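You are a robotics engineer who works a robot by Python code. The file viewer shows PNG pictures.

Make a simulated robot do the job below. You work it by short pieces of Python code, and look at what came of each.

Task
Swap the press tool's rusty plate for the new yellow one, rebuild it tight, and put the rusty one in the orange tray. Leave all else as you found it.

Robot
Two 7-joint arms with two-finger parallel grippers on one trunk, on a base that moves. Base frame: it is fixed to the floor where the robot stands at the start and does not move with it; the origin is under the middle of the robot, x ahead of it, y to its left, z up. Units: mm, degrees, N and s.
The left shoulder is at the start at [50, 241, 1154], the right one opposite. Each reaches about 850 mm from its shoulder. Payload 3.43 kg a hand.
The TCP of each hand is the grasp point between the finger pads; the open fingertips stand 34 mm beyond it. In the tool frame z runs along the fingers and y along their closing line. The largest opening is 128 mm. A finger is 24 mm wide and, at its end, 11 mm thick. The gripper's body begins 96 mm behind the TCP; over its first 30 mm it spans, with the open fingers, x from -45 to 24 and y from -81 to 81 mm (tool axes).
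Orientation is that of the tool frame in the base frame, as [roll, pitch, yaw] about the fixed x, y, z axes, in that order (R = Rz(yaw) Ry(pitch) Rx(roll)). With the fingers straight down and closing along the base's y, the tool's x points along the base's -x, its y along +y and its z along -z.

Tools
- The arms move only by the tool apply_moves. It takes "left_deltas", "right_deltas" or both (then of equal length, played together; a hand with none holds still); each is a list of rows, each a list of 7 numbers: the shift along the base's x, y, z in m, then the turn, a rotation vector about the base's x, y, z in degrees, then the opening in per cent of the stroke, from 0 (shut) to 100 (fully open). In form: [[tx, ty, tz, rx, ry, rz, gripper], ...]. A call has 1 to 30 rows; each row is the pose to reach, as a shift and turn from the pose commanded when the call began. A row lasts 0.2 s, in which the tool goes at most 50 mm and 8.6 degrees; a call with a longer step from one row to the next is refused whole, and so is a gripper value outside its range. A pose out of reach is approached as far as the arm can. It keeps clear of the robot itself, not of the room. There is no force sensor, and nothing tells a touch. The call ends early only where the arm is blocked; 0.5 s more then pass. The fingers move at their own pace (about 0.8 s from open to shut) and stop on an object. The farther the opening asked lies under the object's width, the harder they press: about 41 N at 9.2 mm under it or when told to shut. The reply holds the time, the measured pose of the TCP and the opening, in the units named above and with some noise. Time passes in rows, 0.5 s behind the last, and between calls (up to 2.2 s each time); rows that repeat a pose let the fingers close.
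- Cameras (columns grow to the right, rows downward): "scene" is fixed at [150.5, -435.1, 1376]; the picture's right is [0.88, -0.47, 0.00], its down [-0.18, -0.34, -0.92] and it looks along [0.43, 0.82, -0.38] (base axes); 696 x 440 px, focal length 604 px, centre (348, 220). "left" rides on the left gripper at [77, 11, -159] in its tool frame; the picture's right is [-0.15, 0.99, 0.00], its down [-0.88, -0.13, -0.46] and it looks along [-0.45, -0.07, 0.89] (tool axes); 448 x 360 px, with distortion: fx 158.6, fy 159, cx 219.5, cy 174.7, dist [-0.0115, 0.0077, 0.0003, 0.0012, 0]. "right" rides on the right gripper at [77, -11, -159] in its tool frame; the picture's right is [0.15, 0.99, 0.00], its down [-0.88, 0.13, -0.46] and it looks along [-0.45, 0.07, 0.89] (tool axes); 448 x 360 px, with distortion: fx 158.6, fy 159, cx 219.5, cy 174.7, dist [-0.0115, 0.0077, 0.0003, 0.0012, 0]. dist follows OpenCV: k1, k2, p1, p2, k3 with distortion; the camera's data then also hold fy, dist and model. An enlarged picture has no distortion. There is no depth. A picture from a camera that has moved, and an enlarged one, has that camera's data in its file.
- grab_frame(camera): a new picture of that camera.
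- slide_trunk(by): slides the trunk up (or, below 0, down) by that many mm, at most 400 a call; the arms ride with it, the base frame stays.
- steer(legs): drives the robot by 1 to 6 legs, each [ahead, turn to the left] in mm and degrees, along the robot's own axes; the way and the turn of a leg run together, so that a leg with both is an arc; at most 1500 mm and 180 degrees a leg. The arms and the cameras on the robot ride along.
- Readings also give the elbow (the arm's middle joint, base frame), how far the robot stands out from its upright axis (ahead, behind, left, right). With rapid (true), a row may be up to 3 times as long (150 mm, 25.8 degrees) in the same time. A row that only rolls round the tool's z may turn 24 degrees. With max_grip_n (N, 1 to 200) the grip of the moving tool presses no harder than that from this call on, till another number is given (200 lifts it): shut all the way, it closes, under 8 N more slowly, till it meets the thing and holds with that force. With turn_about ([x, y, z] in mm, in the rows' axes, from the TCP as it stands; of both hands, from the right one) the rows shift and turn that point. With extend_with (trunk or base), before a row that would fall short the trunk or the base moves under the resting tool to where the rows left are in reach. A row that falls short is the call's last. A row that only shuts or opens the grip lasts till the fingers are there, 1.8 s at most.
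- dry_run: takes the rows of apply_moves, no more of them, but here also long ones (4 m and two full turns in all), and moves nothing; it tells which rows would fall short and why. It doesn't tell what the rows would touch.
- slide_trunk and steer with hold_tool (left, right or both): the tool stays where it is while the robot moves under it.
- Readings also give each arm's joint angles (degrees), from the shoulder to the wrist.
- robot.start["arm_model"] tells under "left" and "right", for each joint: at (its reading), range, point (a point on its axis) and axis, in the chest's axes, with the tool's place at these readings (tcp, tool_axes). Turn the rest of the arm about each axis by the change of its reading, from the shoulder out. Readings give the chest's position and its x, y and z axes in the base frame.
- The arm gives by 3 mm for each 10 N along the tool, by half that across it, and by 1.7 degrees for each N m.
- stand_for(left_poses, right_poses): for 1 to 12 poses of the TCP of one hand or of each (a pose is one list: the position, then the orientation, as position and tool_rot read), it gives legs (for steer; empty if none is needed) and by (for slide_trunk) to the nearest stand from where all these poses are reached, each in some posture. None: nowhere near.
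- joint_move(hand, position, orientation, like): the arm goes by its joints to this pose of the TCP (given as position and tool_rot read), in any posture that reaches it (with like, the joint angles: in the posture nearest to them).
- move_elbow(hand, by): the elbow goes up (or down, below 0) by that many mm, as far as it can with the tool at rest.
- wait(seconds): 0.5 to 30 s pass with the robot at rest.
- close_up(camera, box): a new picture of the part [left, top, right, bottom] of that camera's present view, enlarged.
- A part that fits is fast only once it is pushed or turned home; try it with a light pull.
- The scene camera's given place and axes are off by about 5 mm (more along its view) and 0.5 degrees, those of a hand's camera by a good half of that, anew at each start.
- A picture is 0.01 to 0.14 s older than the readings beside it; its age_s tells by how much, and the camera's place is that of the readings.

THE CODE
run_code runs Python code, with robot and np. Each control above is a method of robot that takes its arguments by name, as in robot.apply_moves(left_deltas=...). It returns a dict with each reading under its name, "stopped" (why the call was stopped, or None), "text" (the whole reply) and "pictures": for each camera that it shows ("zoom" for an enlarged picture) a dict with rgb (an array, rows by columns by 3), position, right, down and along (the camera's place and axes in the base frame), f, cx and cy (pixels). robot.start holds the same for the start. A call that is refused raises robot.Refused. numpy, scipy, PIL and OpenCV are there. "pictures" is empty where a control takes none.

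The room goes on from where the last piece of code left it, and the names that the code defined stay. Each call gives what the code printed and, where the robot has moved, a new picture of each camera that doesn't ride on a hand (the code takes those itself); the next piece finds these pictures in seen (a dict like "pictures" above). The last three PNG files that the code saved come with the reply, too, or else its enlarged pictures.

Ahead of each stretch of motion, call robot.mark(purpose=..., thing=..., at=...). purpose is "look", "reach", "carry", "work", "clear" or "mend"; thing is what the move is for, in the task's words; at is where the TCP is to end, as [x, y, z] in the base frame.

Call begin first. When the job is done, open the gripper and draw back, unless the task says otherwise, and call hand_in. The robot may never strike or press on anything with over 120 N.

Request:
begin()

```text
The code runs in /workdir/runs/start0.
clock: 0.0
left_position: [396.2, 290.2, 1144.8]
left_tool_rot: [180.0, 0.0, -180.0]
left_finger_gap: 128.0
left_joint angles: [-25.3, 131.1, 47.3, 101.6, 128.8, -95.0, 38.9]
left_elbow: [153.5, 462.3, 1340.3]
right_position: [435.9, -69.5, 1134.7]
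right_tool_rot: [-180.0, 0.0, -180.0]
right_finger_gap: 128.0
right_joint angles: [105.5, 18.4, -70.3, 85.6, -75.8, 115.0, -107.1]
right_elbow: [335.0, -316.7, 1241.1]
trunk travel left (down, up): [-325.0, 76.0]
robot x, y, heading: [2.3, -3.4, 0.1]
stands out: [480.0, 280.0, 539.0, 390.0]
chest position: [-0.6, -0.5, 1153.6]
chest axes: [[1.0, 0.0, 0.0], [0.0, 1.0, 0.0], [0.0, 0.0, 1.0]]
at 0 s; pictures: scene
```

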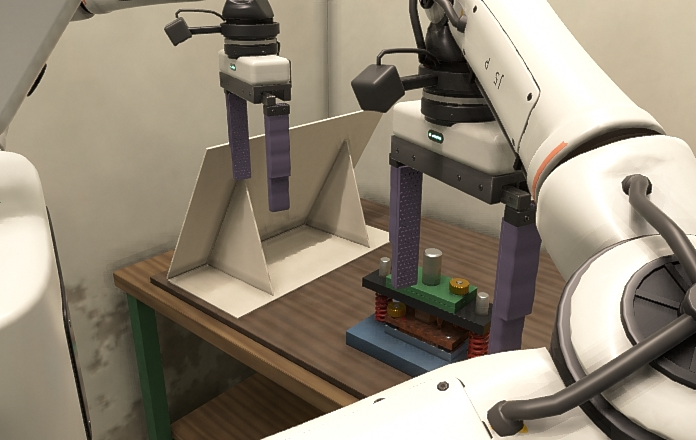

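```python
from PIL import Image
import json
print({k:v for k,v in robot.start.items() if k not in ('pictures',)})
def save(p,name,scale=1):
    im=Image.fromarray(p['rgb'])
    if scale!=1: im=im.resize((int(im.width*scale),int(im.height*scale)),Image.LANCZOS)
    im.save(name)
L=robot.grab_frame(camera='left'); R=robot.grab_frame(camera='right')
print(L['text'])
print({k:v for k,v in L['pictures']['left'].items() if k!='rgb'})
save(L['pictures']['left'],'l.png',2); save(R['pictures']['right'],'r.png',2)
z=robot.close_up(camera='scene',box=[330,220,530,390])
save(z['pictures']['zoom'],'z.png')
print({k:v for k,v in z['pictures']['zoom'].items() if k!='rgb'})
```

```text
{'stopped': None, 'text': 'clock: 0.0\nleft_position: [396.2, 290.2, 1144.8]\nleft_tool_rot: [180.0, 0.0, -180.0]\nleft_finger_gap: 128.0\nleft_joint angles: [-25.3, 131.1, 47.3, 101.6, 128.8, -95.0, 38.9]\nleft_elbow: [153.5, 462.3, 1340.3]\nright_position: [435.9, -69.5, 1134.7]\nright_tool_rot: [-180.0, 0.0, -180.0]\nright_finger_gap: 128.0\nright_joint angles: [105.5, 18.4, -70.3, 85.6, -75.8, 115.0, -107.1]\nright_elbow: [335.0, -316.7, 1241.1]\ntrunk travel left (down, up): [-325.0, 76.0]\nrobot x, y, heading: [2.3, -3.4, 0.1]\nstands out: [480.0, 280.0, 539.0, 390.0]\nchest position: [-0.6, -0.5, 1153.6]\nchest axes: [[1.0, 0.0, 0.0], [0.0, 1.0, 0.0], [0.0, 0.0, 1.0]]', 'clock': 0.0, 'left_position': [396.2, 290.2, 1144.8], 'left_tool_rot': [180.0, 0.0, -180.0], 'left_finger_gap': 128.0, 'left_joint angles': [-25.3, 131.1, 47.3, 101.6, 128.8, -95.0, 38.9], 'left_elbow': [153.5, 462.3, 1340.3], 'right_position': [435.9, -69.5, 1134.7], 'right_tool_rot': [-180.0, 0.0, -180.0], 'right_finger_gap': 128.0, 'right_joint angles': [105.5, 18.4, -70.3, 85.6, -75.8, 115.0, -107.1], 'right_elbow': [335.0, -316.7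, 1241.1], 'trunk travel left (down, up)': [-325.0, 76.0], 'robot x, y, heading': [2.3, -3.4, 0.1], 'stands out': [480.0, 280.0, 539.0, 390.0], 'chest position': [-0.6, -0.5, 1153.6], 'chest axes': [[1.0, 0.0, 0.0], [0.0, 1.0, 0.0], [0.0, 0.0, 1.0]], 'arm_model': {'left': {'at': [-25.35, 131.1, 47.34, 101.62, 128.79, -94.96, 38.92], 'range': [[-66.0, 170.0], [-23.0, 147.0], [-147.0, 147.0], [2.0, 144.0], [-164.0, 164.0], [-115.0, 115.0], [-172.0, 172.0]], 'point': [[50.0, 176.8, 0.0], [50.0, 241.2, 0.0], [76.2, 311.2, 55.2], [154.2, 465.1, 188.4], [237.6, 417.9, 209.2], [395.8, 290.3, 226.9], [395.9, 290.3, 171.9]], 'axis': [[0.0, -1.0, 0.0], [0.9037, 0.0, -0.4281], [-0.2814, -0.7536, -0.5941], [0.446, 0.4454, -0.7763], [-0.7756, 0.6253, -0.0868], [-0.6276, -0.7785, -0.0002], [-0.0004, 0.0, 1.0]], 'slides': [False, False, False, False, False, False, False], 'tcp': [395.9, 290.3, -9.1], 'tool_axes': [[-1.0, -0.0008, -0.0004], [-0.0008, 1.0, 0.0], [0.0004, 0.0, -1.0]]}, 'right': {'at': [105.54, 18.4, -70.28, 85.59, -75.8, 115.01, -107.05], 'range': [[-66.0, 170.0], [-23.0, 147.0], [-147.0, 147.0], [2.0, 144.0], [-164.0, 164.0], [-115.0, 115.0], [-172.0, 172.0]], 'point': [[50.0, -176.7, 0.0], [50.0, -241.1, 0.0], [135.0, -270.5, 23.6], [337.3, -321.1, 86.9], [380.8, -245.6, 131.9], [435.0, -68.9, 218.2], [435.0, -68.9, 163.2]], 'axis': [[0.0, -1.0, 0.0], [0.2679, 0.0, -0.9635], [0.9142, -0.3157, 0.2542], [-0.3548, -0.3201, 0.8785], [0.2657, 0.8663, 0.423], [-0.9561, 0.2932, 0.0], [0.0001, 0.0001, -1.0]], 'slides': [False, False, False, False, False, False, False], 'tcp': [435.0, -68.9, -17.8], 'tool_axes': [[-1.0, 0.0, -0.0001], [0.0, 1.0, 0.0001], [0.0001, 0.0001, -1.0]]}}}
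taken
{'position': array([ 319.5,  301.7, 1303.8]), 'right': array([ 1.467e-01,  9.891e-01, -9.000e-04]), 'down': array([ 0.8803, -0.1302,  0.4563]), 'along': array([ 0.4512, -0.0677, -0.8898]), 'f': 158.6, 'cx': 219.5, 'cy': 174.7, 'fy': 159.0, 'dist': array([-0.0115,  0.0077,  0.0003,  0.0012,  0.    ]), 'model': 'radial', 'age_s': 0.045}
{'position': array([ 150.5, -435.1, 1376. ]), 'right': array([ 0.8839, -0.4677,  0.    ]), 'down': array([-0.1785, -0.3374, -0.9243]), 'along': array([ 0.4323,  0.817 , -0.3817]), 'f': 1564.4, 'cx': 135.8, 'cy': 0.0, 'age_s': 0.029}
at 0 s; pictures: l.png, r.png, z.png
```

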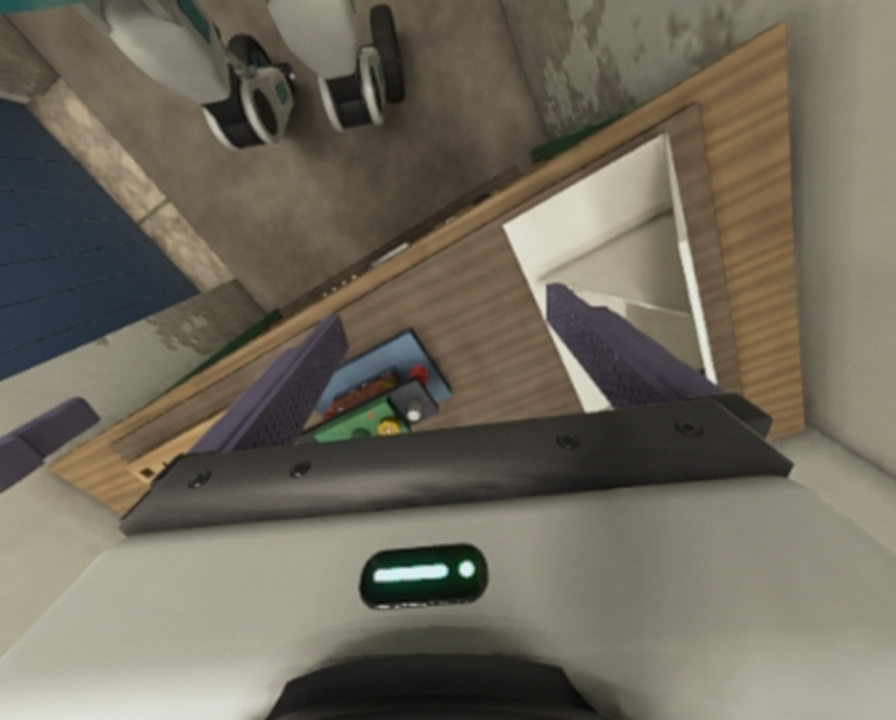

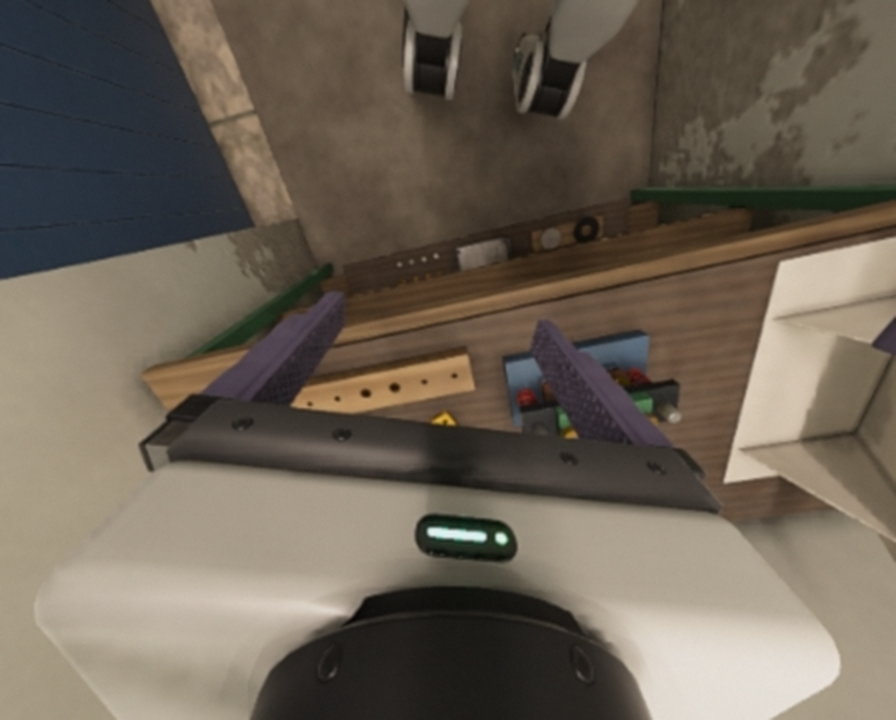

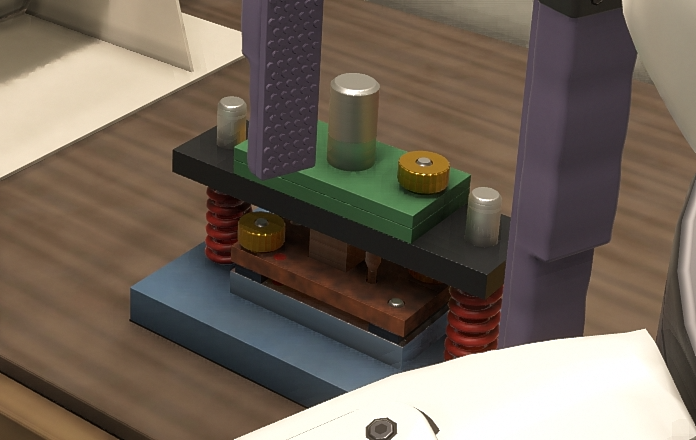

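```python
def zoom(cam,box,name):
    z=robot.close_up(camera=cam,box=list(box))['pictures']['zoom']
    save(z,name); return z
z1=zoom('scene',[370,270,450,350],'z1.png')
z2=zoom('scene',[420,270,500,370],'z2.png')
z3=zoom('right',[130,90,350,230],'z3.png')
for z in (z1,z2,z3): print(z['rgb'].shape,{k:v for k,v in z.items() if k!='rgb'})
```

```text
(440, 696, 3) {'position': array([ 150.5, -435.1, 1376. ]), 'right': array([ 0.8839, -0.4677,  0.    ]), 'down': array([-0.1785, -0.3374, -0.9243]), 'along': array([ 0.4323,  0.817 , -0.3817]), 'f': 3324.4, 'cx': 7.0, 'cy': -275.0, 'age_s': 0.029}
(440, 696, 3) {'position': array([ 150.5, -435.1, 1376. ]), 'right': array([ 0.8839, -0.4677,  0.    ]), 'down': array([-0.1785, -0.3374, -0.9243]), 'along': array([ 0.4323,  0.817 , -0.3817]), 'f': 2659.6, 'cx': -144.8, 'cy': -220.0, 'age_s': 0.029}
(358, 448, 3) {'position': array([ 357.2,  -80.6, 1295.2]), 'right': array([-1.462e-01,  9.892e-01, -4.000e-04]), 'down': array([0.881 , 0.1304, 0.4549]), 'along': array([ 0.4501,  0.0662, -0.8906]), 'f': 321.7, 'cx': 182.8, 'cy': 209.2, 'age_s': 0.024}
at 0 s; pictures: z1.png, z2.png, z3.png
```

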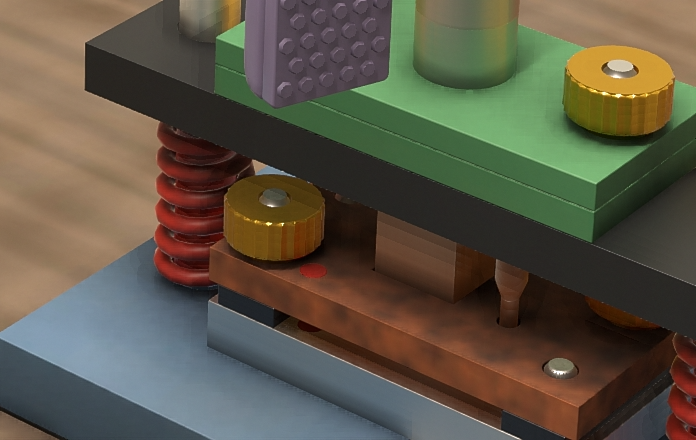

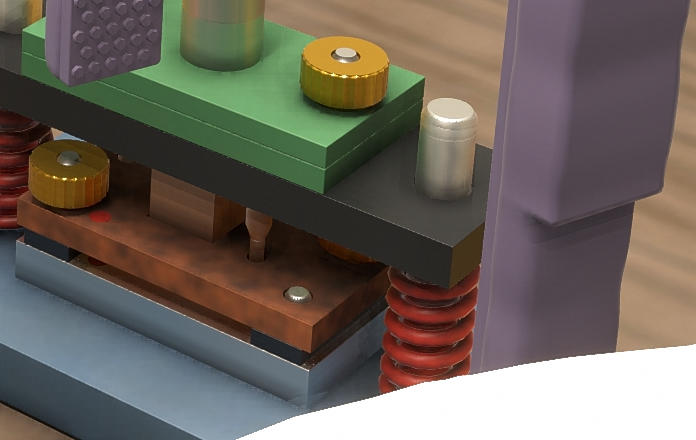

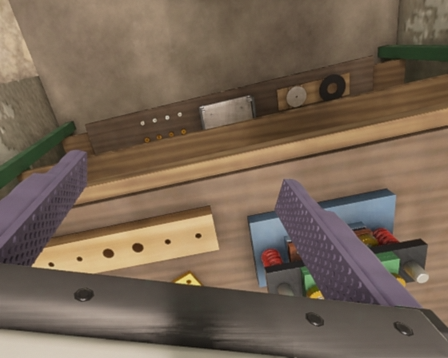

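```python
import cv2
from scipy.spatial.transform import Rotation as Rot
np.set_printoptions(precision=1,suppress=True,linewidth=160)
def ray(p,u,v):
    fy=p.get('fy',p['f'])
    if 'dist' in p and p['dist'] is not None and np.any(np.array(p['dist'])!=0):
        K=np.array([[p['f'],0,p['cx']],[0,fy,p['cy']],[0,0,1.]])
        x,y=cv2.undistortPoints(np.array([[[u,v]]],float),K,np.array(p['dist'],float))[0,0]
    else:
        x,y=(u-p['cx'])/p['f'],(v-p['cy'])/fy
    d=x*np.array(p['right'])+y*np.array(p['down'])+np.array(p['along'])
    return np.array(p['position'],float),d/np.linalg.norm(d)
def onz(p,u,v,z):
    o,d=ray(p,u,v); return o+d*(z-o[2])/d[2]
def tri(*obs):
    A=np.zeros((3,3));b=np.zeros(3);rs=[]
    for p,u,v in obs:
        o,d=ray(p,u,v);M=np.eye(3)-np.outer(d,d);A+=M;b+=M@o;rs.append((o,M))
    X=np.linalg.solve(A,b)
    return X,np.array([np.linalg.norm(M@(X-o)) for o,M in rs])
def proj(p,X):
    X=np.atleast_2d(np.array(X,float))-np.array(p['position'])
    c=np.stack([X@np.array(p['right']),X@np.array(p['down']),X@np.array(p['along'])],1)
    fy=p.get('fy',p['f'])
    if 'dist' in p and p['dist'] is not None:
        K=np.array([[p['f'],0,p['cx']],[0,fy,p['cy']],[0,0,1.]])
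        return cv2.projectPoints(c,np.zeros(3),np.zeros(3),K,np.array(p['dist'],float))[0][:,0]
    return np.stack([c[:,0]/c[:,2]*p['f']+p['cx'],c[:,1]/c[:,2]*fy+p['cy']],1)
S0=robot.start['pictures']['scene'];L0=L['pictures']['left'];R0=R['pictures']['right'];Z0=z['pictures']['zoom'] if 'pictures' in z else None
print('stand corner',tri((S0,239,316),(L0,503/2,226/2),(R0,779/2,263/2)))
print('blue corner top',tri((S0,346,332),(L0,411/2,329/2),(R0,648/2,335/2)))
print('left pillar top',tri((S0,384.5,259),(L0,414/2,413/2),(R0,675/2,416/2)))
print('bench corner',tri((S0,114,273),(L0,786/2,24/2)))
zl=zoom('left',[130,150,250,240],'z1.png')
zr=zoom('right',[230,150,360,240],'z2.png')
zr2=zoom('right',[60,150,250,240],'z3.png')
```

```text
stand corner (array([379.8, 374.8, 871.3]), array([4.2, 4.2, 0.1]))
blue corner top (array([496.9, 235. , 887.4]), array([4.3, 4.1, 2.6]))
left pillar top (array([560.6, 234.5, 991.6]), array([3.3, 0.2, 3.2]))
bench corner (array([230.6, 680. , 846.4]), array([6.2, 6.2]))
at 0 s; pictures: z1.png, z2.png, z3.png
```

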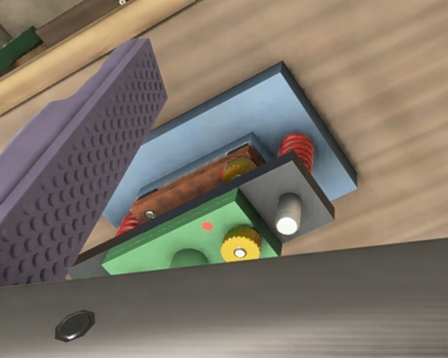

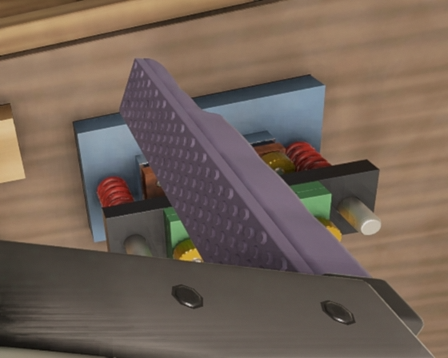

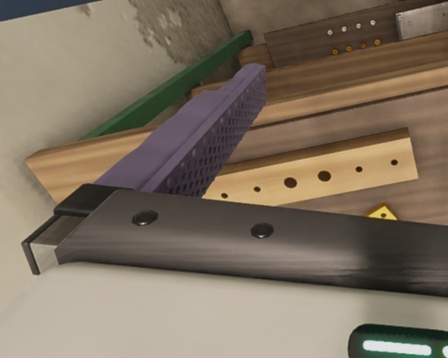

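```python
def oz(p,pts,z):
    for u,v in pts: print((u,v),onz(p,u,v,z))
print('R bench edge'); oz(R0,[(72.5,186),(300,141),(448,108)],850)
print('S bench edge'); oz(S0,[(114,273),(300,385)],850)
print('blue top'); oz(zr,[(75,122),(324,83)],888); oz(zl,[(282,63),(357,186)],888)
print('rack');oz(zr2,[(409,130),(417,180),(394,162),(359,169),(324,176),(290,182),(257,189),(224,196),(383,205)],880)
print('pillars');print(tri((Z0 if Z0 is not None else z,232,103),(zl,288,225),(zr,371,226)) if False else '')
zz=zoom('scene',[330,220,530,390],'z.png')
print(tri((zz,232,103),(zl,288,225),(zr,371,226)))
print('nut top left', tri((zl,240,253),(zr,345,236)))
print('right pillar', onz(zz,484,193,990), 'shank', onz(zz,355,83,1020),onz(zz,355,83,1010))
print(robot.dry_run(right_deltas=[[0,0,0.1,0,0,0,100]])['text'])
```

```text
R bench edge
(72.5, 186) [ 694.2 -520.9  850. ]
(300, 141) [442.3 163.4 850. ]
(448, 108) [306.9 502.6 850. ]
S bench edge
(114, 273) [235.1 665.8 850. ]
(300, 385) [410.5 197.1 850. ]
blue top
(75, 122) [561.   44.7 888. ]
(324, 83) [495.8 237.4 888. ]
(282, 63) [490.  235.4 888. ]
(357, 186) [611.5 277.5 888. ]
rack
(409, 130) [558.7  -9.7 880. ]
(417, 180) [631.2  14.9 880. ]
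(394, 162) [607.7 -20.4 880. ]
(359, 169) [625.2 -64.4 880. ]
(324, 176) [ 643.1 -109.3  880. ]
(290, 182) [ 659.4 -153.8  880. ]
(257, 189) [ 677.6 -197.8  880. ]
(224, 196) [ 696.1 -242.8  880. ]
(383, 205) [679.3 -23.8 880. ]
pillars

(array([562. , 234.5, 991.7]), array([3.3, 1. , 3.9]))
nut top left (array([ 559.7,  204.7, 1013.1]), array([3.4, 3.4]))
right pillar [623.2  87.6 990. ] shank [ 602.3  171.2 1020. ] [ 615.   188.2 1010. ]
every row is in reach
at 0 s; pictures: scene, z.png
```

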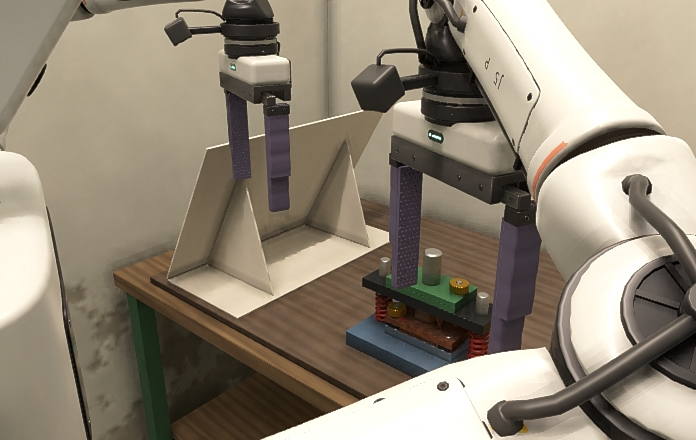

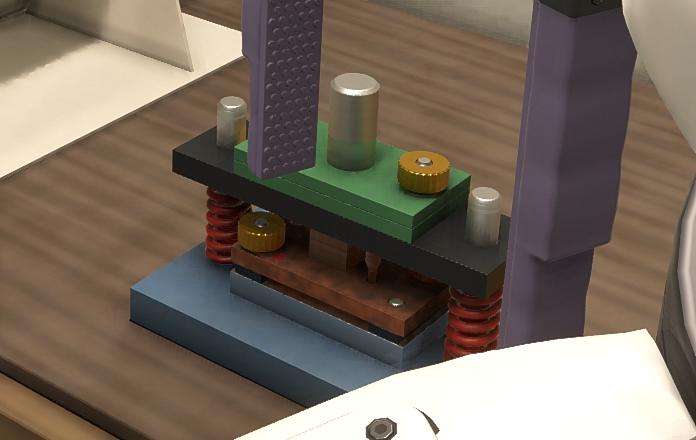

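```python
th=np.radians(20.5); nB=np.array([np.cos(th),np.sin(th),0]); tB=np.array([-np.sin(th),np.cos(th),0])
def nt(X): X=np.array(X); return np.array([X@nB,X@tB,X[2]])
print('stand near top corner',tri((S0,207,148),(L0,686/2,241/2)), nt(tri((S0,207,148),(L0,686/2,241/2))[0]))
print('stand near bottom', nt(tri((S0,168,278),(L0,666/2,134/2))[0]))
for uv in [(216,48),(274,58),(165,66),(130,75)]: print('wheel',nt(onz(R0,*uv,60)))
zs=zoom('right',[150,60,340,170],'z1.png')
zs2=zoom('left',[240,30,410,230],'z2.png')
def pose_nt(n,t,z,yaw=0):
    X=n*nB+t*tB; return [X[0],X[1],z,180,0,-180+20.5+yaw]
r=robot.stand_for(left_poses=[pose_nt(609,-57,1000),pose_nt(609,-57,1100)],right_poses=[pose_nt(609,-57,930),pose_nt(650,-270,880),pose_nt(700,-450,900)])
print(r)
```

```text
stand near top corner (array([ 365.9,  421.7, 1135.1]), array([3.8, 3.8])) [ 490.4  266.8 1135.1]
stand near bottom [487.3 419.8 869.1]
wheel [  52.9 -169.9   60. ]
wheel [180.5 180.5  60. ]
wheel [  73.9 -514.7   60. ]
wheel [  71.5 -760.7   60. ]
{'stopped': None, 'text': 'legs: [[0.0, -33.7], [270.4, 0.0], [0.0, 63.7]]\nby: 0.0', 'legs': [[0.0, -33.7], [270.4, 0.0], [0.0, 63.7]], 'by': 0.0, 'pictures': {}}
at 0 s; pictures: scene, z1.png, z2.png
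```

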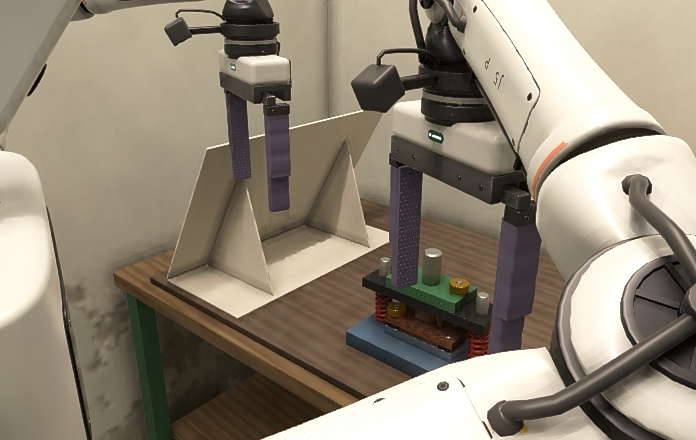

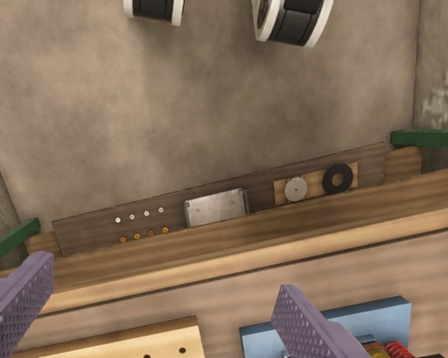

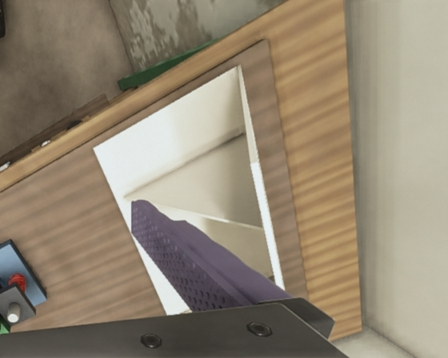

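```python
import pickle
PICS={}
def zoom(cam,box,name,scale=1,key=None):
    z=robot.close_up(camera=cam,box=[float(b) for b in box])['pictures']['zoom']
    if name: save(z,name,scale)
    if key: PICS[key]=z
    return z
PICS.update(S0=S0,L0=L0,R0=R0,zl=zl,zr=zr,zz=zz)
a=zoom('scene',[340,240,456,313],'z1.png',2,'sA')
b=zoom('scene',[340,290,456,363],'z2.png',2,'sB')
c=zoom('scene',[400,275,516,348],None,2,'sC')
d=zoom('scene',[395,305,511,378],'z3.png',2,'sD')
```

```text
at 0 s; pictures: z1.png, z2.png, z3.png
```

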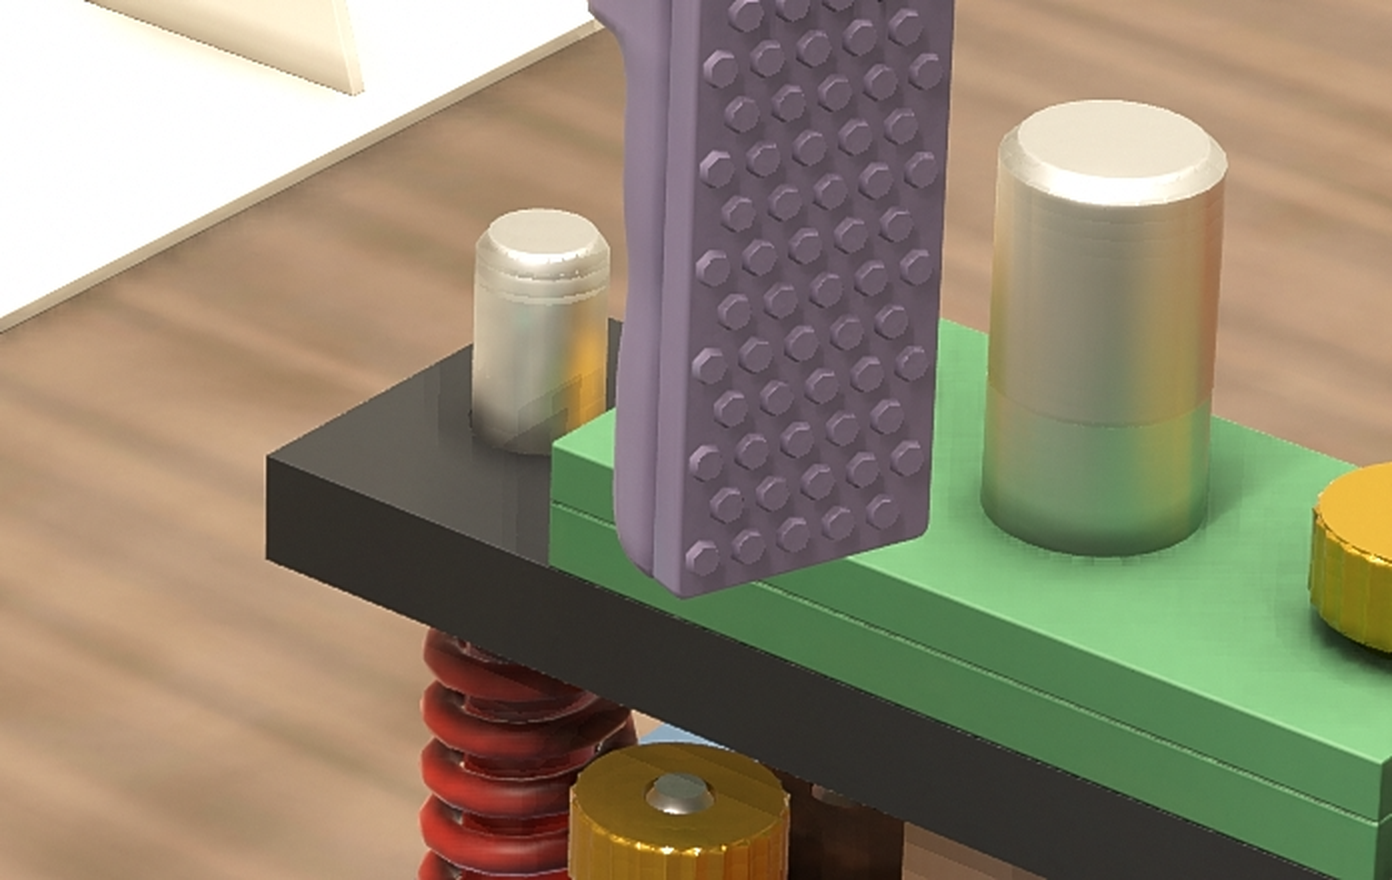

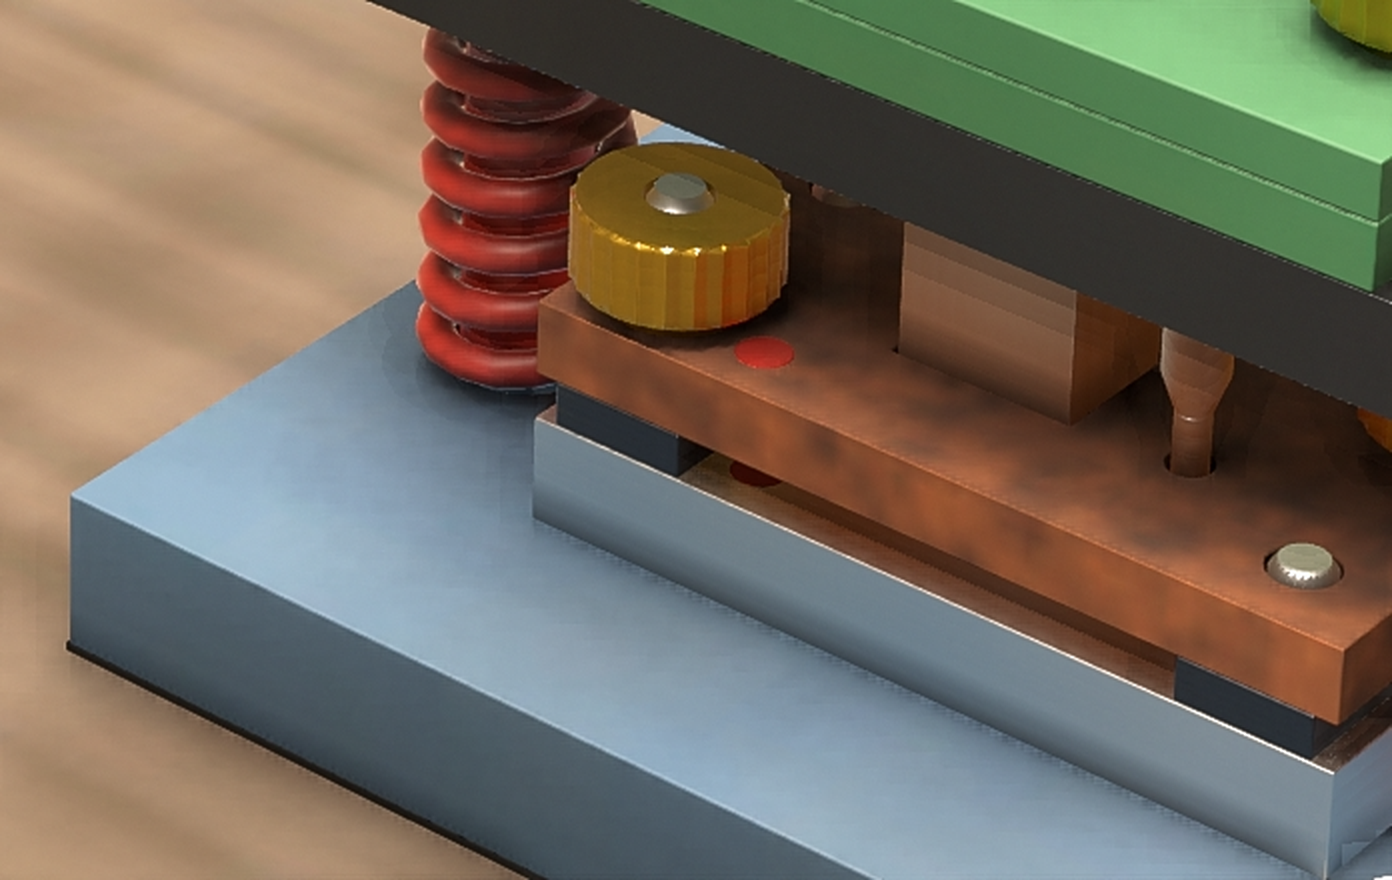

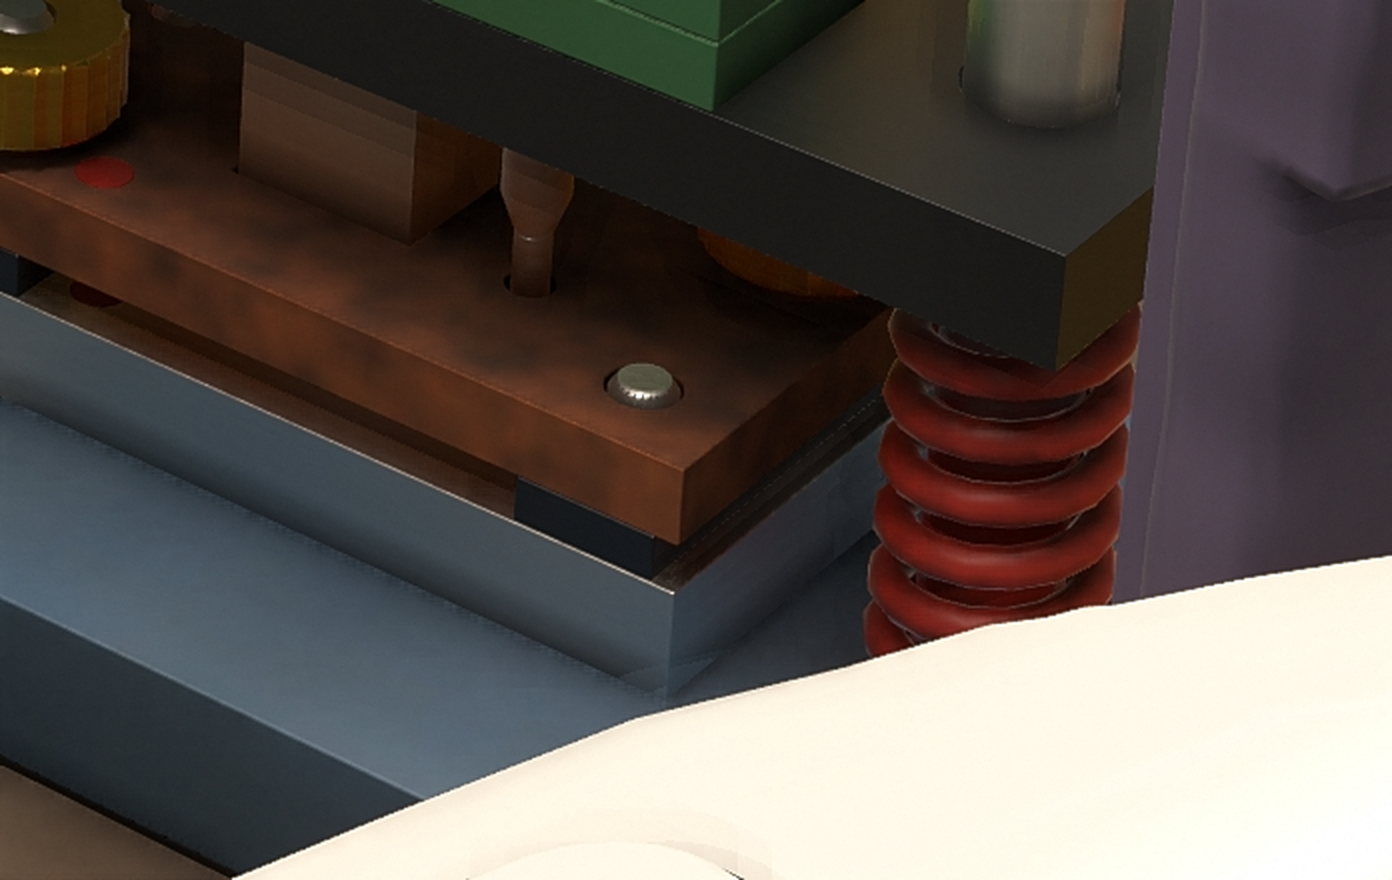

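```python
save(PICS['sC'],'z1.png',2)
la=zoom('left',[170,155,245,215],'z2.png',2,'lA')
ra=zoom('right',[280,160,355,220],'z3.png',2,'rA')
sA,sB,sC,sD=[PICS[k] for k in ('sA','sB','sC','sD')]
def O(p,u,v,z): return onz(p,u/2,v/2,z)
def vert(p,u,v,XY):
    o,d=ray(p,u/2,v/2); s=((np.array(XY[:2])-o[:2])@d[:2])/(d[:2]@d[:2]); return o+s*d
zb=888
c=O(sB,72,494,zb); print('blue corner',nt(c),'bottom',vert(sB,68,650,c))
c2=O(sB,870,878,zb); print('dir',np.degrees(np.arctan2(*(c-c2)[[1,0]]))-90)
c3=O(sB,410,284,zb); print('dir',np.degrees(np.arctan2(*(c3-c)[[1,0]])))
d1=O(sB,533,517,zb); d2=O(sD,668,697,zb); print('die',nt(d1),nt(d2),np.linalg.norm(d1-d2),'top',vert(sB,536,419,d1),vert(sD,673,592,d2))
print('plate bottom',vert(sB,538,371,d1),'top',vert(sB,541,303,d1),vert(sD,684,468,d2))
zt=vert(sB,541,303,d1)[2]
print('dowel',nt(O(sD,643,388,zt)),'dot',nt(O(sB,765,352,zt)))
for h in (10,12,14): print('nut top',h,nt(O(sB,680,196,zt+h)))
print('nut dia',np.linalg.norm(O(sB,570,196,zt+12)-O(sB,790,196,zt+12)))
```

```text
blue corner [551.8  44.  888. ] bottom [501.  234.7 865.5]
dir 21.08096396023653
dir 20.624162903458036
die [585.2  -1.2 888. ] [ 587.3 -113.1  888. ] 111.9517772719501 top [548.6 203.8 901.9] [589.4  99.9 902. ]
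plate bottom [548.7 203.7 908.6] top [548.8 203.7 918.1] [589.6  99.8 918.3]
dowel [ 597.9 -100.7  918.1] dot [594.3 -28.1 918.1]
nut top 10 [602.6  -8.8 928.1]
nut top 12 [599.9 -10.8 930.1]
nut top 14 [597.1 -12.8 932.1]
nut dia 26.342136066063297
at 0 s; pictures: z1.png, z2.png, z3.png
```

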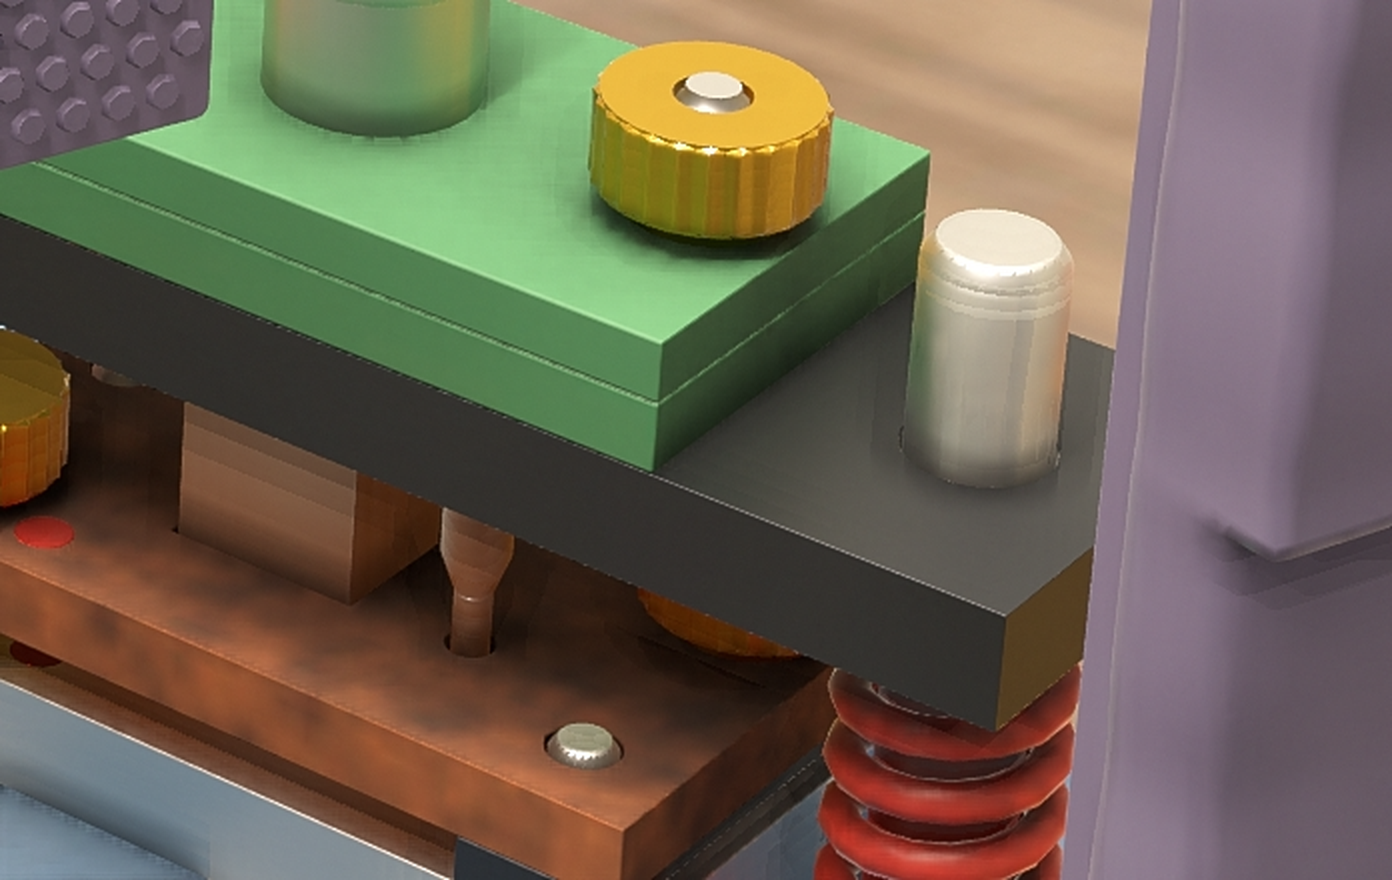

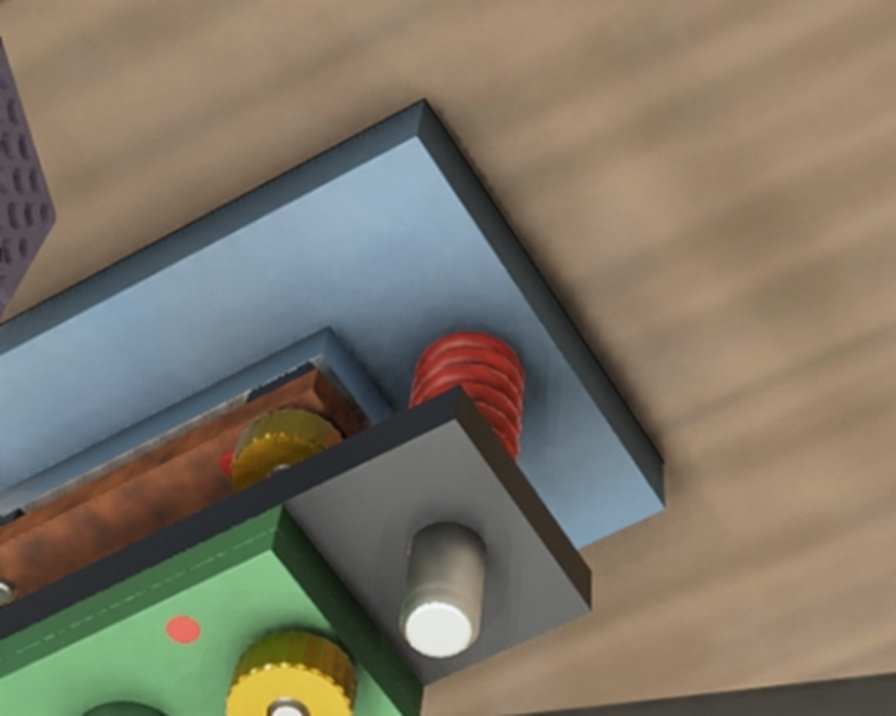

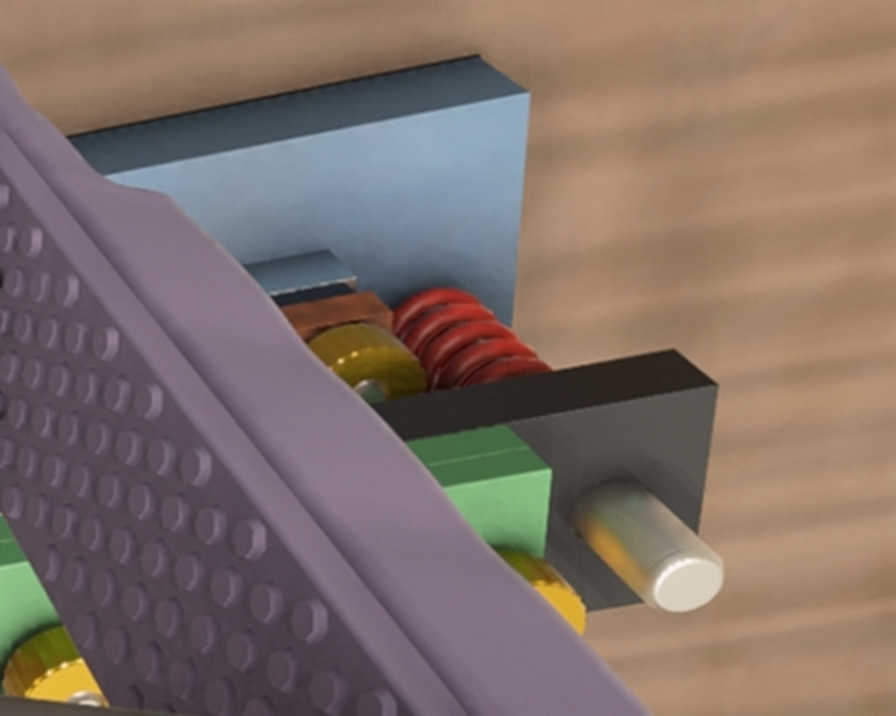

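```python
np.set_printoptions(precision=2,suppress=True,linewidth=160)
for i in range(4):
    g=robot.grab_frame(camera='right'); p=g['pictures']['right']; print(p['position'],p['right']*1000,p['along']*1000,p['age_s'])
print(g.keys())
print(robot.dry_run(left_deltas=[[-0.03,-0.3,0.0,0,0,0,50]],right_deltas=[[0.0,-0.28,-0.03,0,0,0,100]]))
zt=918.2
dk=O(sC,1003,616,960)
print('black corner', [nt(O(sC,1003,616,z)) for z in (955,960,965)], [nt(O(sA,268,456,z)) for z in (955,960,965)])
print(tri((sA,268/2,456/2),(la,457/2,421/2),(ra,717/2,386/2)))
print(tri((sB,72/2,494/2),(la,417/2,137/2),(ra,529/2,93/2)))
print(tri((sA,543/2,231/2),(la,439/2,628/2),(ra,688/2,584/2)))
print(tri((sA,553/2,442/2),(la,272/2,549/2),(ra,550/2,470/2)))
print(tri((sB,541/2,303/2),(la,313/2,391/2),(ra,391/2,312/2)))
```

```text
[ 357.2  -80.6 1295.2] [-146.2  989.2   -0.4] [ 450.1   66.2 -890.6] 0.024
[ 357.2  -80.6 1295.2] [-146.2  989.2   -0.4] [ 450.1   66.2 -890.6] 0.024
[ 357.2  -80.6 1295.2] [-146.2  989.2   -0.4] [ 450.1   66.2 -890.6] 0.024
[ 357.2  -80.6 1295.2] [-146.2  989.2   -0.4] [ 450.1   66.2 -890.6] 0.024
dict_keys(['stopped', 'text', 'taken', 'pictures'])
{'stopped': None, 'text': 'left hand would fall short: row 1 (row 1: joint 2 at its end (1 is at the shoulder); short by 133.0 mm and 0.0 degrees; another posture of the arm reaches the last pose; with extend_with the robot looks for a place from which the rows are in reach)', 'left hand would fall short': 'row 1 (row 1: joint 2 at its end (1 is at the shoulder); short by 133.0 mm and 0.0 degrees; another posture of the arm reaches the last pose; with extend_with the robot looks for a place from which the rows are in reach)', 'pictures': {}}
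black corner [array([ 599.84, -149.45,  955.  ]), array([ 592.58, -153.14,  960.  ]), array([ 585.32, -156.83,  965.  ])] [array([597.07,  51.86, 955.  ]), array([589.84,  45.78, 960.  ]), array([582.61,  39.69, 965.  ])]
(array([529.34, 241.94, 966.87]), array([2.86, 0.46, 3.16]))
(array([497.6 , 233.27, 891.2 ]), array([3.1 , 1.07, 2.91]))
(array([562.  , 233.88, 992.82]), array([3.08, 0.76, 3.53]))
(array([544.15, 201.48, 983.98]), array([3.04, 0.51, 3.34]))
(array([544.4 , 201.94, 922.05]), array([3.17, 0.6 , 3.51]))
at 0 s; pictures: scene
```

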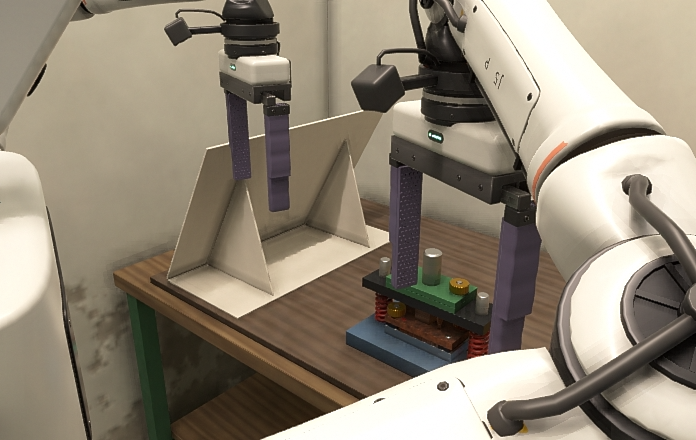

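```python
from scipy.optimize import least_squares
AM=robot.start['arm_model']
def fk(hand,q,pts=False):
    m=AM[hand]; R=np.eye(3); p=np.zeros(3); P=[]
    for i in range(7):
        a=np.array(m['axis'][i]);a=a/np.linalg.norm(a); c=np.array(m['point'][i])
        P.append(R@c+p)
        Ri=Rot.from_rotvec(a*np.radians(q[i]-m['at'][i])).as_matrix()
        p=R@(c-Ri@c)+p; R=R@Ri
    T=R@np.array(m['tcp'])+p; Rt=R@np.array(m['tool_axes']).T
    return (T,Rt,P) if pts else (T,Rt)
def Rdown(yaw): return Rot.from_euler('xyz',[180,0,180+yaw],degrees=True).as_matrix()
def iks(hand,pos,Rt,n=60,seed=0):
    rng=np.random.default_rng(seed); lo,hi=np.array(AM[hand]['range']).T; out=[]
    def f(q):
        T,R=fk(hand,q); return np.r_[T-pos,200*Rot.from_matrix(R@Rt.T).as_rotvec()]
    for k in range(n):
        s=least_squares(f,rng.uniform(lo,hi),bounds=(lo,hi),max_nfev=80)
        if s.cost<0.5: out.append((min(np.min(s.x-lo),np.min(hi-s.x)),s.x,fk(hand,s.x,True)[2][3]))
    return sorted(out,key=lambda o:-o[0])
np.set_printoptions(precision=1,suppress=True,linewidth=160)
for hand,pos in (('left',[402,-18,1025-1154]),('left',[400,0,1140-1154]),('right',[402,-18,950-1154])):
    print(hand,pos)
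    for o in iks(hand,np.array(pos),Rdown(0),40)[:14]: print(round(o[0],1),o[1],o[2])
```

```text
left [402, -18, -129]
32.1 [ 117.7    9.1 -102.5   92.7  -62.8   81.9 -101.4] [325.6 270.9 140.1]
26.6 [110.8  10.1 -94.5  92.7 -69.6  88.4 -98.5] [339.  275.9 108.3]
24.8 [109.   10.2 -92.5  92.5 108.8 -90.2  82. ] [342.  276.3  99.8]
24.2 [108.4  10.2 -91.7  92.7 -71.9  90.8 -97.7] [343.  276.6  96.7]
20.8 [ 137.9   -0.1 -126.2   92.7  143.2  -64.4   63.3] [266.6 224.6 222. ]
17.3 [101.3  10.  -83.6  92.7 101.6 -97.7  84.1] [352.3 275.4  62.8]
12.0 [  96.1    9.1  -77.6   92.7   96.8 -103.    85. ] [356.9 271.   37.2]
8.0 [  92.3    8.1  -73.1   92.7   93.2 -107.    85.4] [359.1 266.1  18.1]
6.2 [ 90.6   7.6 -71.3  92.7 -88.4 108.8 -94.5] [359.7 263.4  10. ]
5.1 [  89.6    7.2  -70.    92.6   90.5 -109.9   85.4] [359.9 261.5   4.7]
3.5 [  88.1    6.7  -68.3   92.7   89.  -111.5   85.5] [360.1 258.8  -2.8]
2.2 [  86.9    6.2  -66.9   92.7   87.8 -112.8   85.4] [360.1 256.4  -8.7]
0.9 [  85.8    5.7  -65.6   92.7   86.6 -114.1   85.4] [360.  254.  -14.2]
0.2 [ 148.2   -9.6 -139.2   92.7  163.8  -58.    48.6] [222.8 176.6 249.9]
left [400, 0, -14]
26.8 [ 135.6    9.1 -107.5   84.2  -44.6   88.2 -112.8] [270.4 271.4 216.8]
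18.6 [125.4  11.  -93.9  84.2 124.3 -96.4  73.9] [301.9 280.9 177.3]
17.5 [ 124.    11.1  -92.1   84.3  -57.1   97.5 -105.3] [305.7 281.4 171.8]
15.0 [ 121.2   11.1  -88.5   84.2  120.  -100.    76.2] [313.1 281.3 160.1]
5.3 [ 110.7    9.5  -74.7   84.2  109.6 -109.7   80.9] [337.  273.6 114.4]
4.5 [ 110.     9.3  -73.7   84.2  108.9 -110.5   81.1] [338.4 272.6 111.1]
3.7 [ 109.1    9.1  -72.5   84.2  108.  -111.3   81.4] [340.  271.3 107.1]
2.3 [ 107.8    8.7  -70.8   84.2  106.7 -112.7   81.9] [342.4 269.3 101.1]
2.2 [ 107.7    8.6  -70.6   84.2  106.6 -112.8   81.9] [342.6 269.  100.5]
1.8 [107.4   8.5 -70.2  84.1 -73.8 113.2 -98. ] [343.2 268.3  98.9]
right [402, -18, -204]
38.4 [ 109.5   15.4 -105.9  101.3  -73.1   76.5  -98.8] [ 338.4 -304.7   96.4]
26.0 [ 96.8  17.3 -91.7 101.3 -83.6  89.  -96.2] [ 349.9 -314.1   35. ]
22.7 [ 93.4  17.3 -87.9 101.3 -86.3  92.3 -95.9] [ 351.3 -314.2   18.4]
20.0 [ 90.7  17.1 -85.  101.3  91.7 -95.   84.2] [ 352.1 -313.3    5.3]
19.6 [ 128.4    6.  -127.4  101.3  128.3  -57.5   70.5] [ 300.6 -257.5  182.8]
19.5 [ 90.2  17.1 -84.4 101.3  91.3 -95.5  84.2] [ 352.2 -313.     2.9]
17.7 [ 88.4  16.9 -82.4 101.3  89.9 -97.3  84.3] [ 352.4 -312.1   -5.8]
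17.4 [ 88.1  16.8 -82.1 101.3  89.6 -97.6  84.3] [ 352.4 -311.9   -7.4]
14.6 [  85.2   16.4  -78.9  101.3   87.4 -100.4   84.2] [ 352.2 -309.7  -21.3]
10.0 [  80.7   15.3  -73.9  101.3   83.6 -105.    83.8] [ 351.  -304.5  -43.6]
8.6 [ 79.4  14.9 -72.3 101.2 -97.5 106.4 -96.4] [ 350.3 -302.5  -50.2]
3.5 [  74.5   13.2  -66.9  101.3   78.1 -111.5   82.7] [ 347.  -293.9  -74.1]
1.2 [  72.4   12.2  -64.5  101.3   76.  -113.8   82.1] [ 345.  -289.1  -84.7]
0.1 [  71.4   11.8  -63.3  101.3   75.  -114.9   81.8] [ 343.9 -286.8  -89.5]
at 0 s; pictures: none, as the robot has not moved
```

```python
LAST={}
def upd(r):
    LAST.clear(); LAST.update({k:v for k,v in r.items() if k not in('pictures',)}); return r
def show(r,hands=('left','right')):
    print('t',r.get('clock'),'stopped',r['stopped'])
    for h in hands:
        if h+'_position' in r: print(h,r[h+'_position'],r[h+'_tool_rot'],'gap',r[h+'_finger_gap'],'q',r[h+'_joint angles'])
    for k in r:
        if 'short' in k or 'block' in k: print(k,r[k])
def ease(n):
    s=np.arange(1,n+1)/n; return s-np.sin(2*np.pi*s)/(2*np.pi)*0.6
def line_rows(d,rv=(0,0,0),g0=100,g1=100,n=None):
    d=np.array(d,float);rv=np.array(rv,float)
    if n is None: n=int(max(2,np.ceil(np.linalg.norm(d)/28),np.ceil(np.linalg.norm(rv)/5)))
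    return [[*(d*s/1000),*(rv*s),g0+(g1-g0)*s] for s in ease(n)]
rows=line_rows([-10,-250,-30])
print(robot.dry_run(right_deltas=rows)['text'])
robot.mark(purpose='reach',thing='press tool',at=[426,-320,1175])
r=upd(robot.slide_trunk(by=70)); show(r)
r=upd(robot.apply_moves(right_deltas=rows)); show(r); print(r['text']); print(r['pictures'].keys())
R1=robot.grab_frame(camera='right')['pictures']['right']; save(R1,'r.png',2); PICS['R1']=R1
```

```text
every row is in reach
t 1.4 stopped None
left [395.7, 291.1, 1212.7] [180.0, 0.0, -179.9] gap 128.0 q [-25.4, 131.0, 47.4, 101.6, 128.8, -95.0, 38.9]
right [434.8, -68.7, 1205.3] [-180.0, 0.0, -180.0] gap 128.0 q [105.6, 18.4, -70.3, 85.6, -75.8, 115.0, -107.0]
t 3.7 stopped None
left [395.6, 290.6, 1215.6] [180.0, 0.0, -180.0] gap 128.0 q [-25.4, 131.1, 47.5, 101.5, 128.8, -95.1, 38.9]
right [425.5, -318.4, 1174.7] [179.9, 0.0, -180.0] gap 128.0 q [119.0, 58.9, -93.0, 98.8, -71.1, 109.0, -137.3]
clock: 3.7
left_position: [395.6, 290.6, 1215.6]
left_tool_rot: [180.0, 0.0, -180.0]
left_finger_gap: 128.0
left_joint angles: [-25.4, 131.1, 47.5, 101.5, 128.8, -95.1, 38.9]
left_elbow: [151.0, 464.7, 1408.7]
right_position: [425.5, -318.4, 1174.7]
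right_tool_rot: [179.9, 0.0, -180.0]
right_finger_gap: 128.0
right_joint angles: [119.0, 58.9, -93.0, 98.8, -71.1, 109.0, -137.3]
right_elbow: [206.4, -493.0, 1306.0]
right joints allow a turn about the tool's z of: [320.0, -30.0]
trunk travel left (down, up): [-395.0, 6.0]
robot x, y, heading: [2.3, -3.4, 0.1]
stands out: [473.0, 280.0, 539.0, 560.0]
chest position: [-0.8, 0.0, 1223.1]
chest axes: [[1.0, 0.0, 0.0], [0.0, 1.0, 0.0], [0.0, 0.0, 1.0]]
dict_keys([])
at 4 s; pictures: scene, r.png
```

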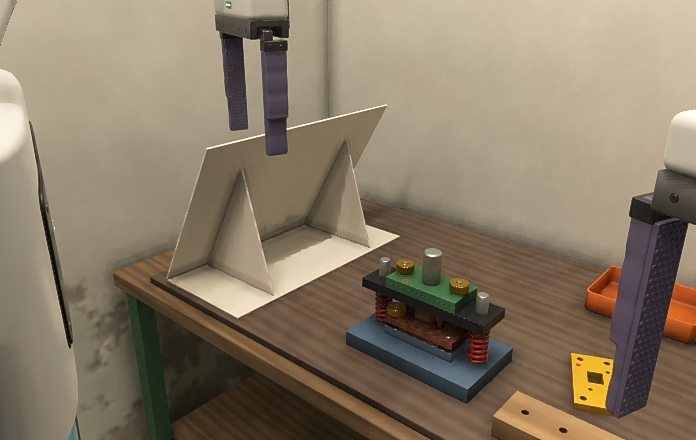

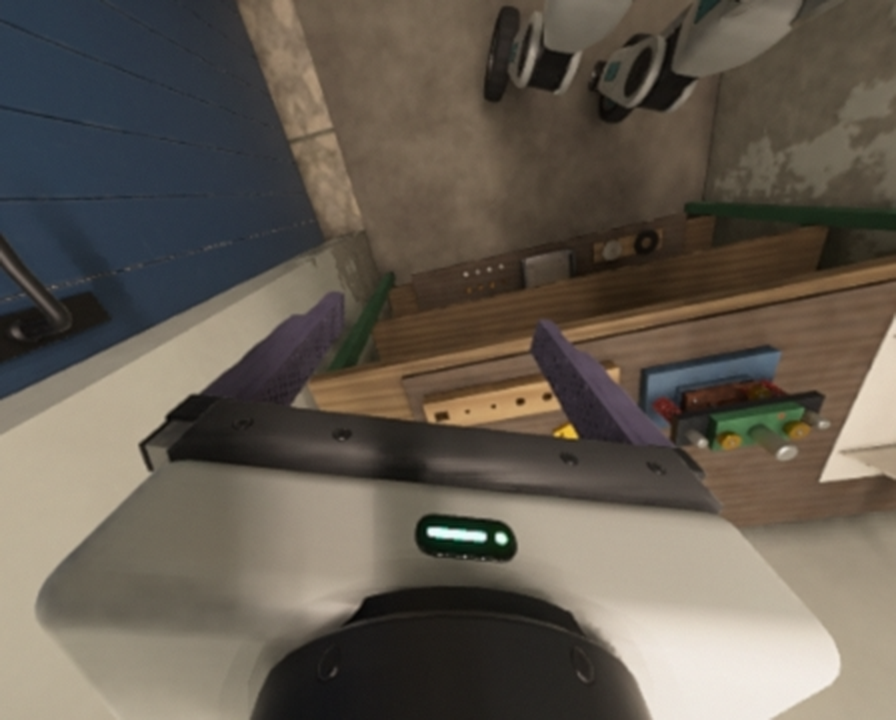

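```python
PICS['S1']=seen['scene']
s1=zoom('scene',[340,240,520,405],'z1.png',2,'s1')
s2=zoom('scene',[550,340,666,420],'z2.png',2,'s2')
s3=zoom('scene',[560,250,696,350],'z3.png',2,'s3')
r1=zoom('right',[315,165,420,240],None,2,'r1')
sE=zoom('scene',[355,240,471,313],None,2,'sE')
sF=zoom('scene',[410,330,526,403],None,2,'sF')
sG=zoom('scene',[410,275,526,348],None,2,'sG')
```

```text
at 4 s; pictures: z1.png, z2.png, z3.png
```

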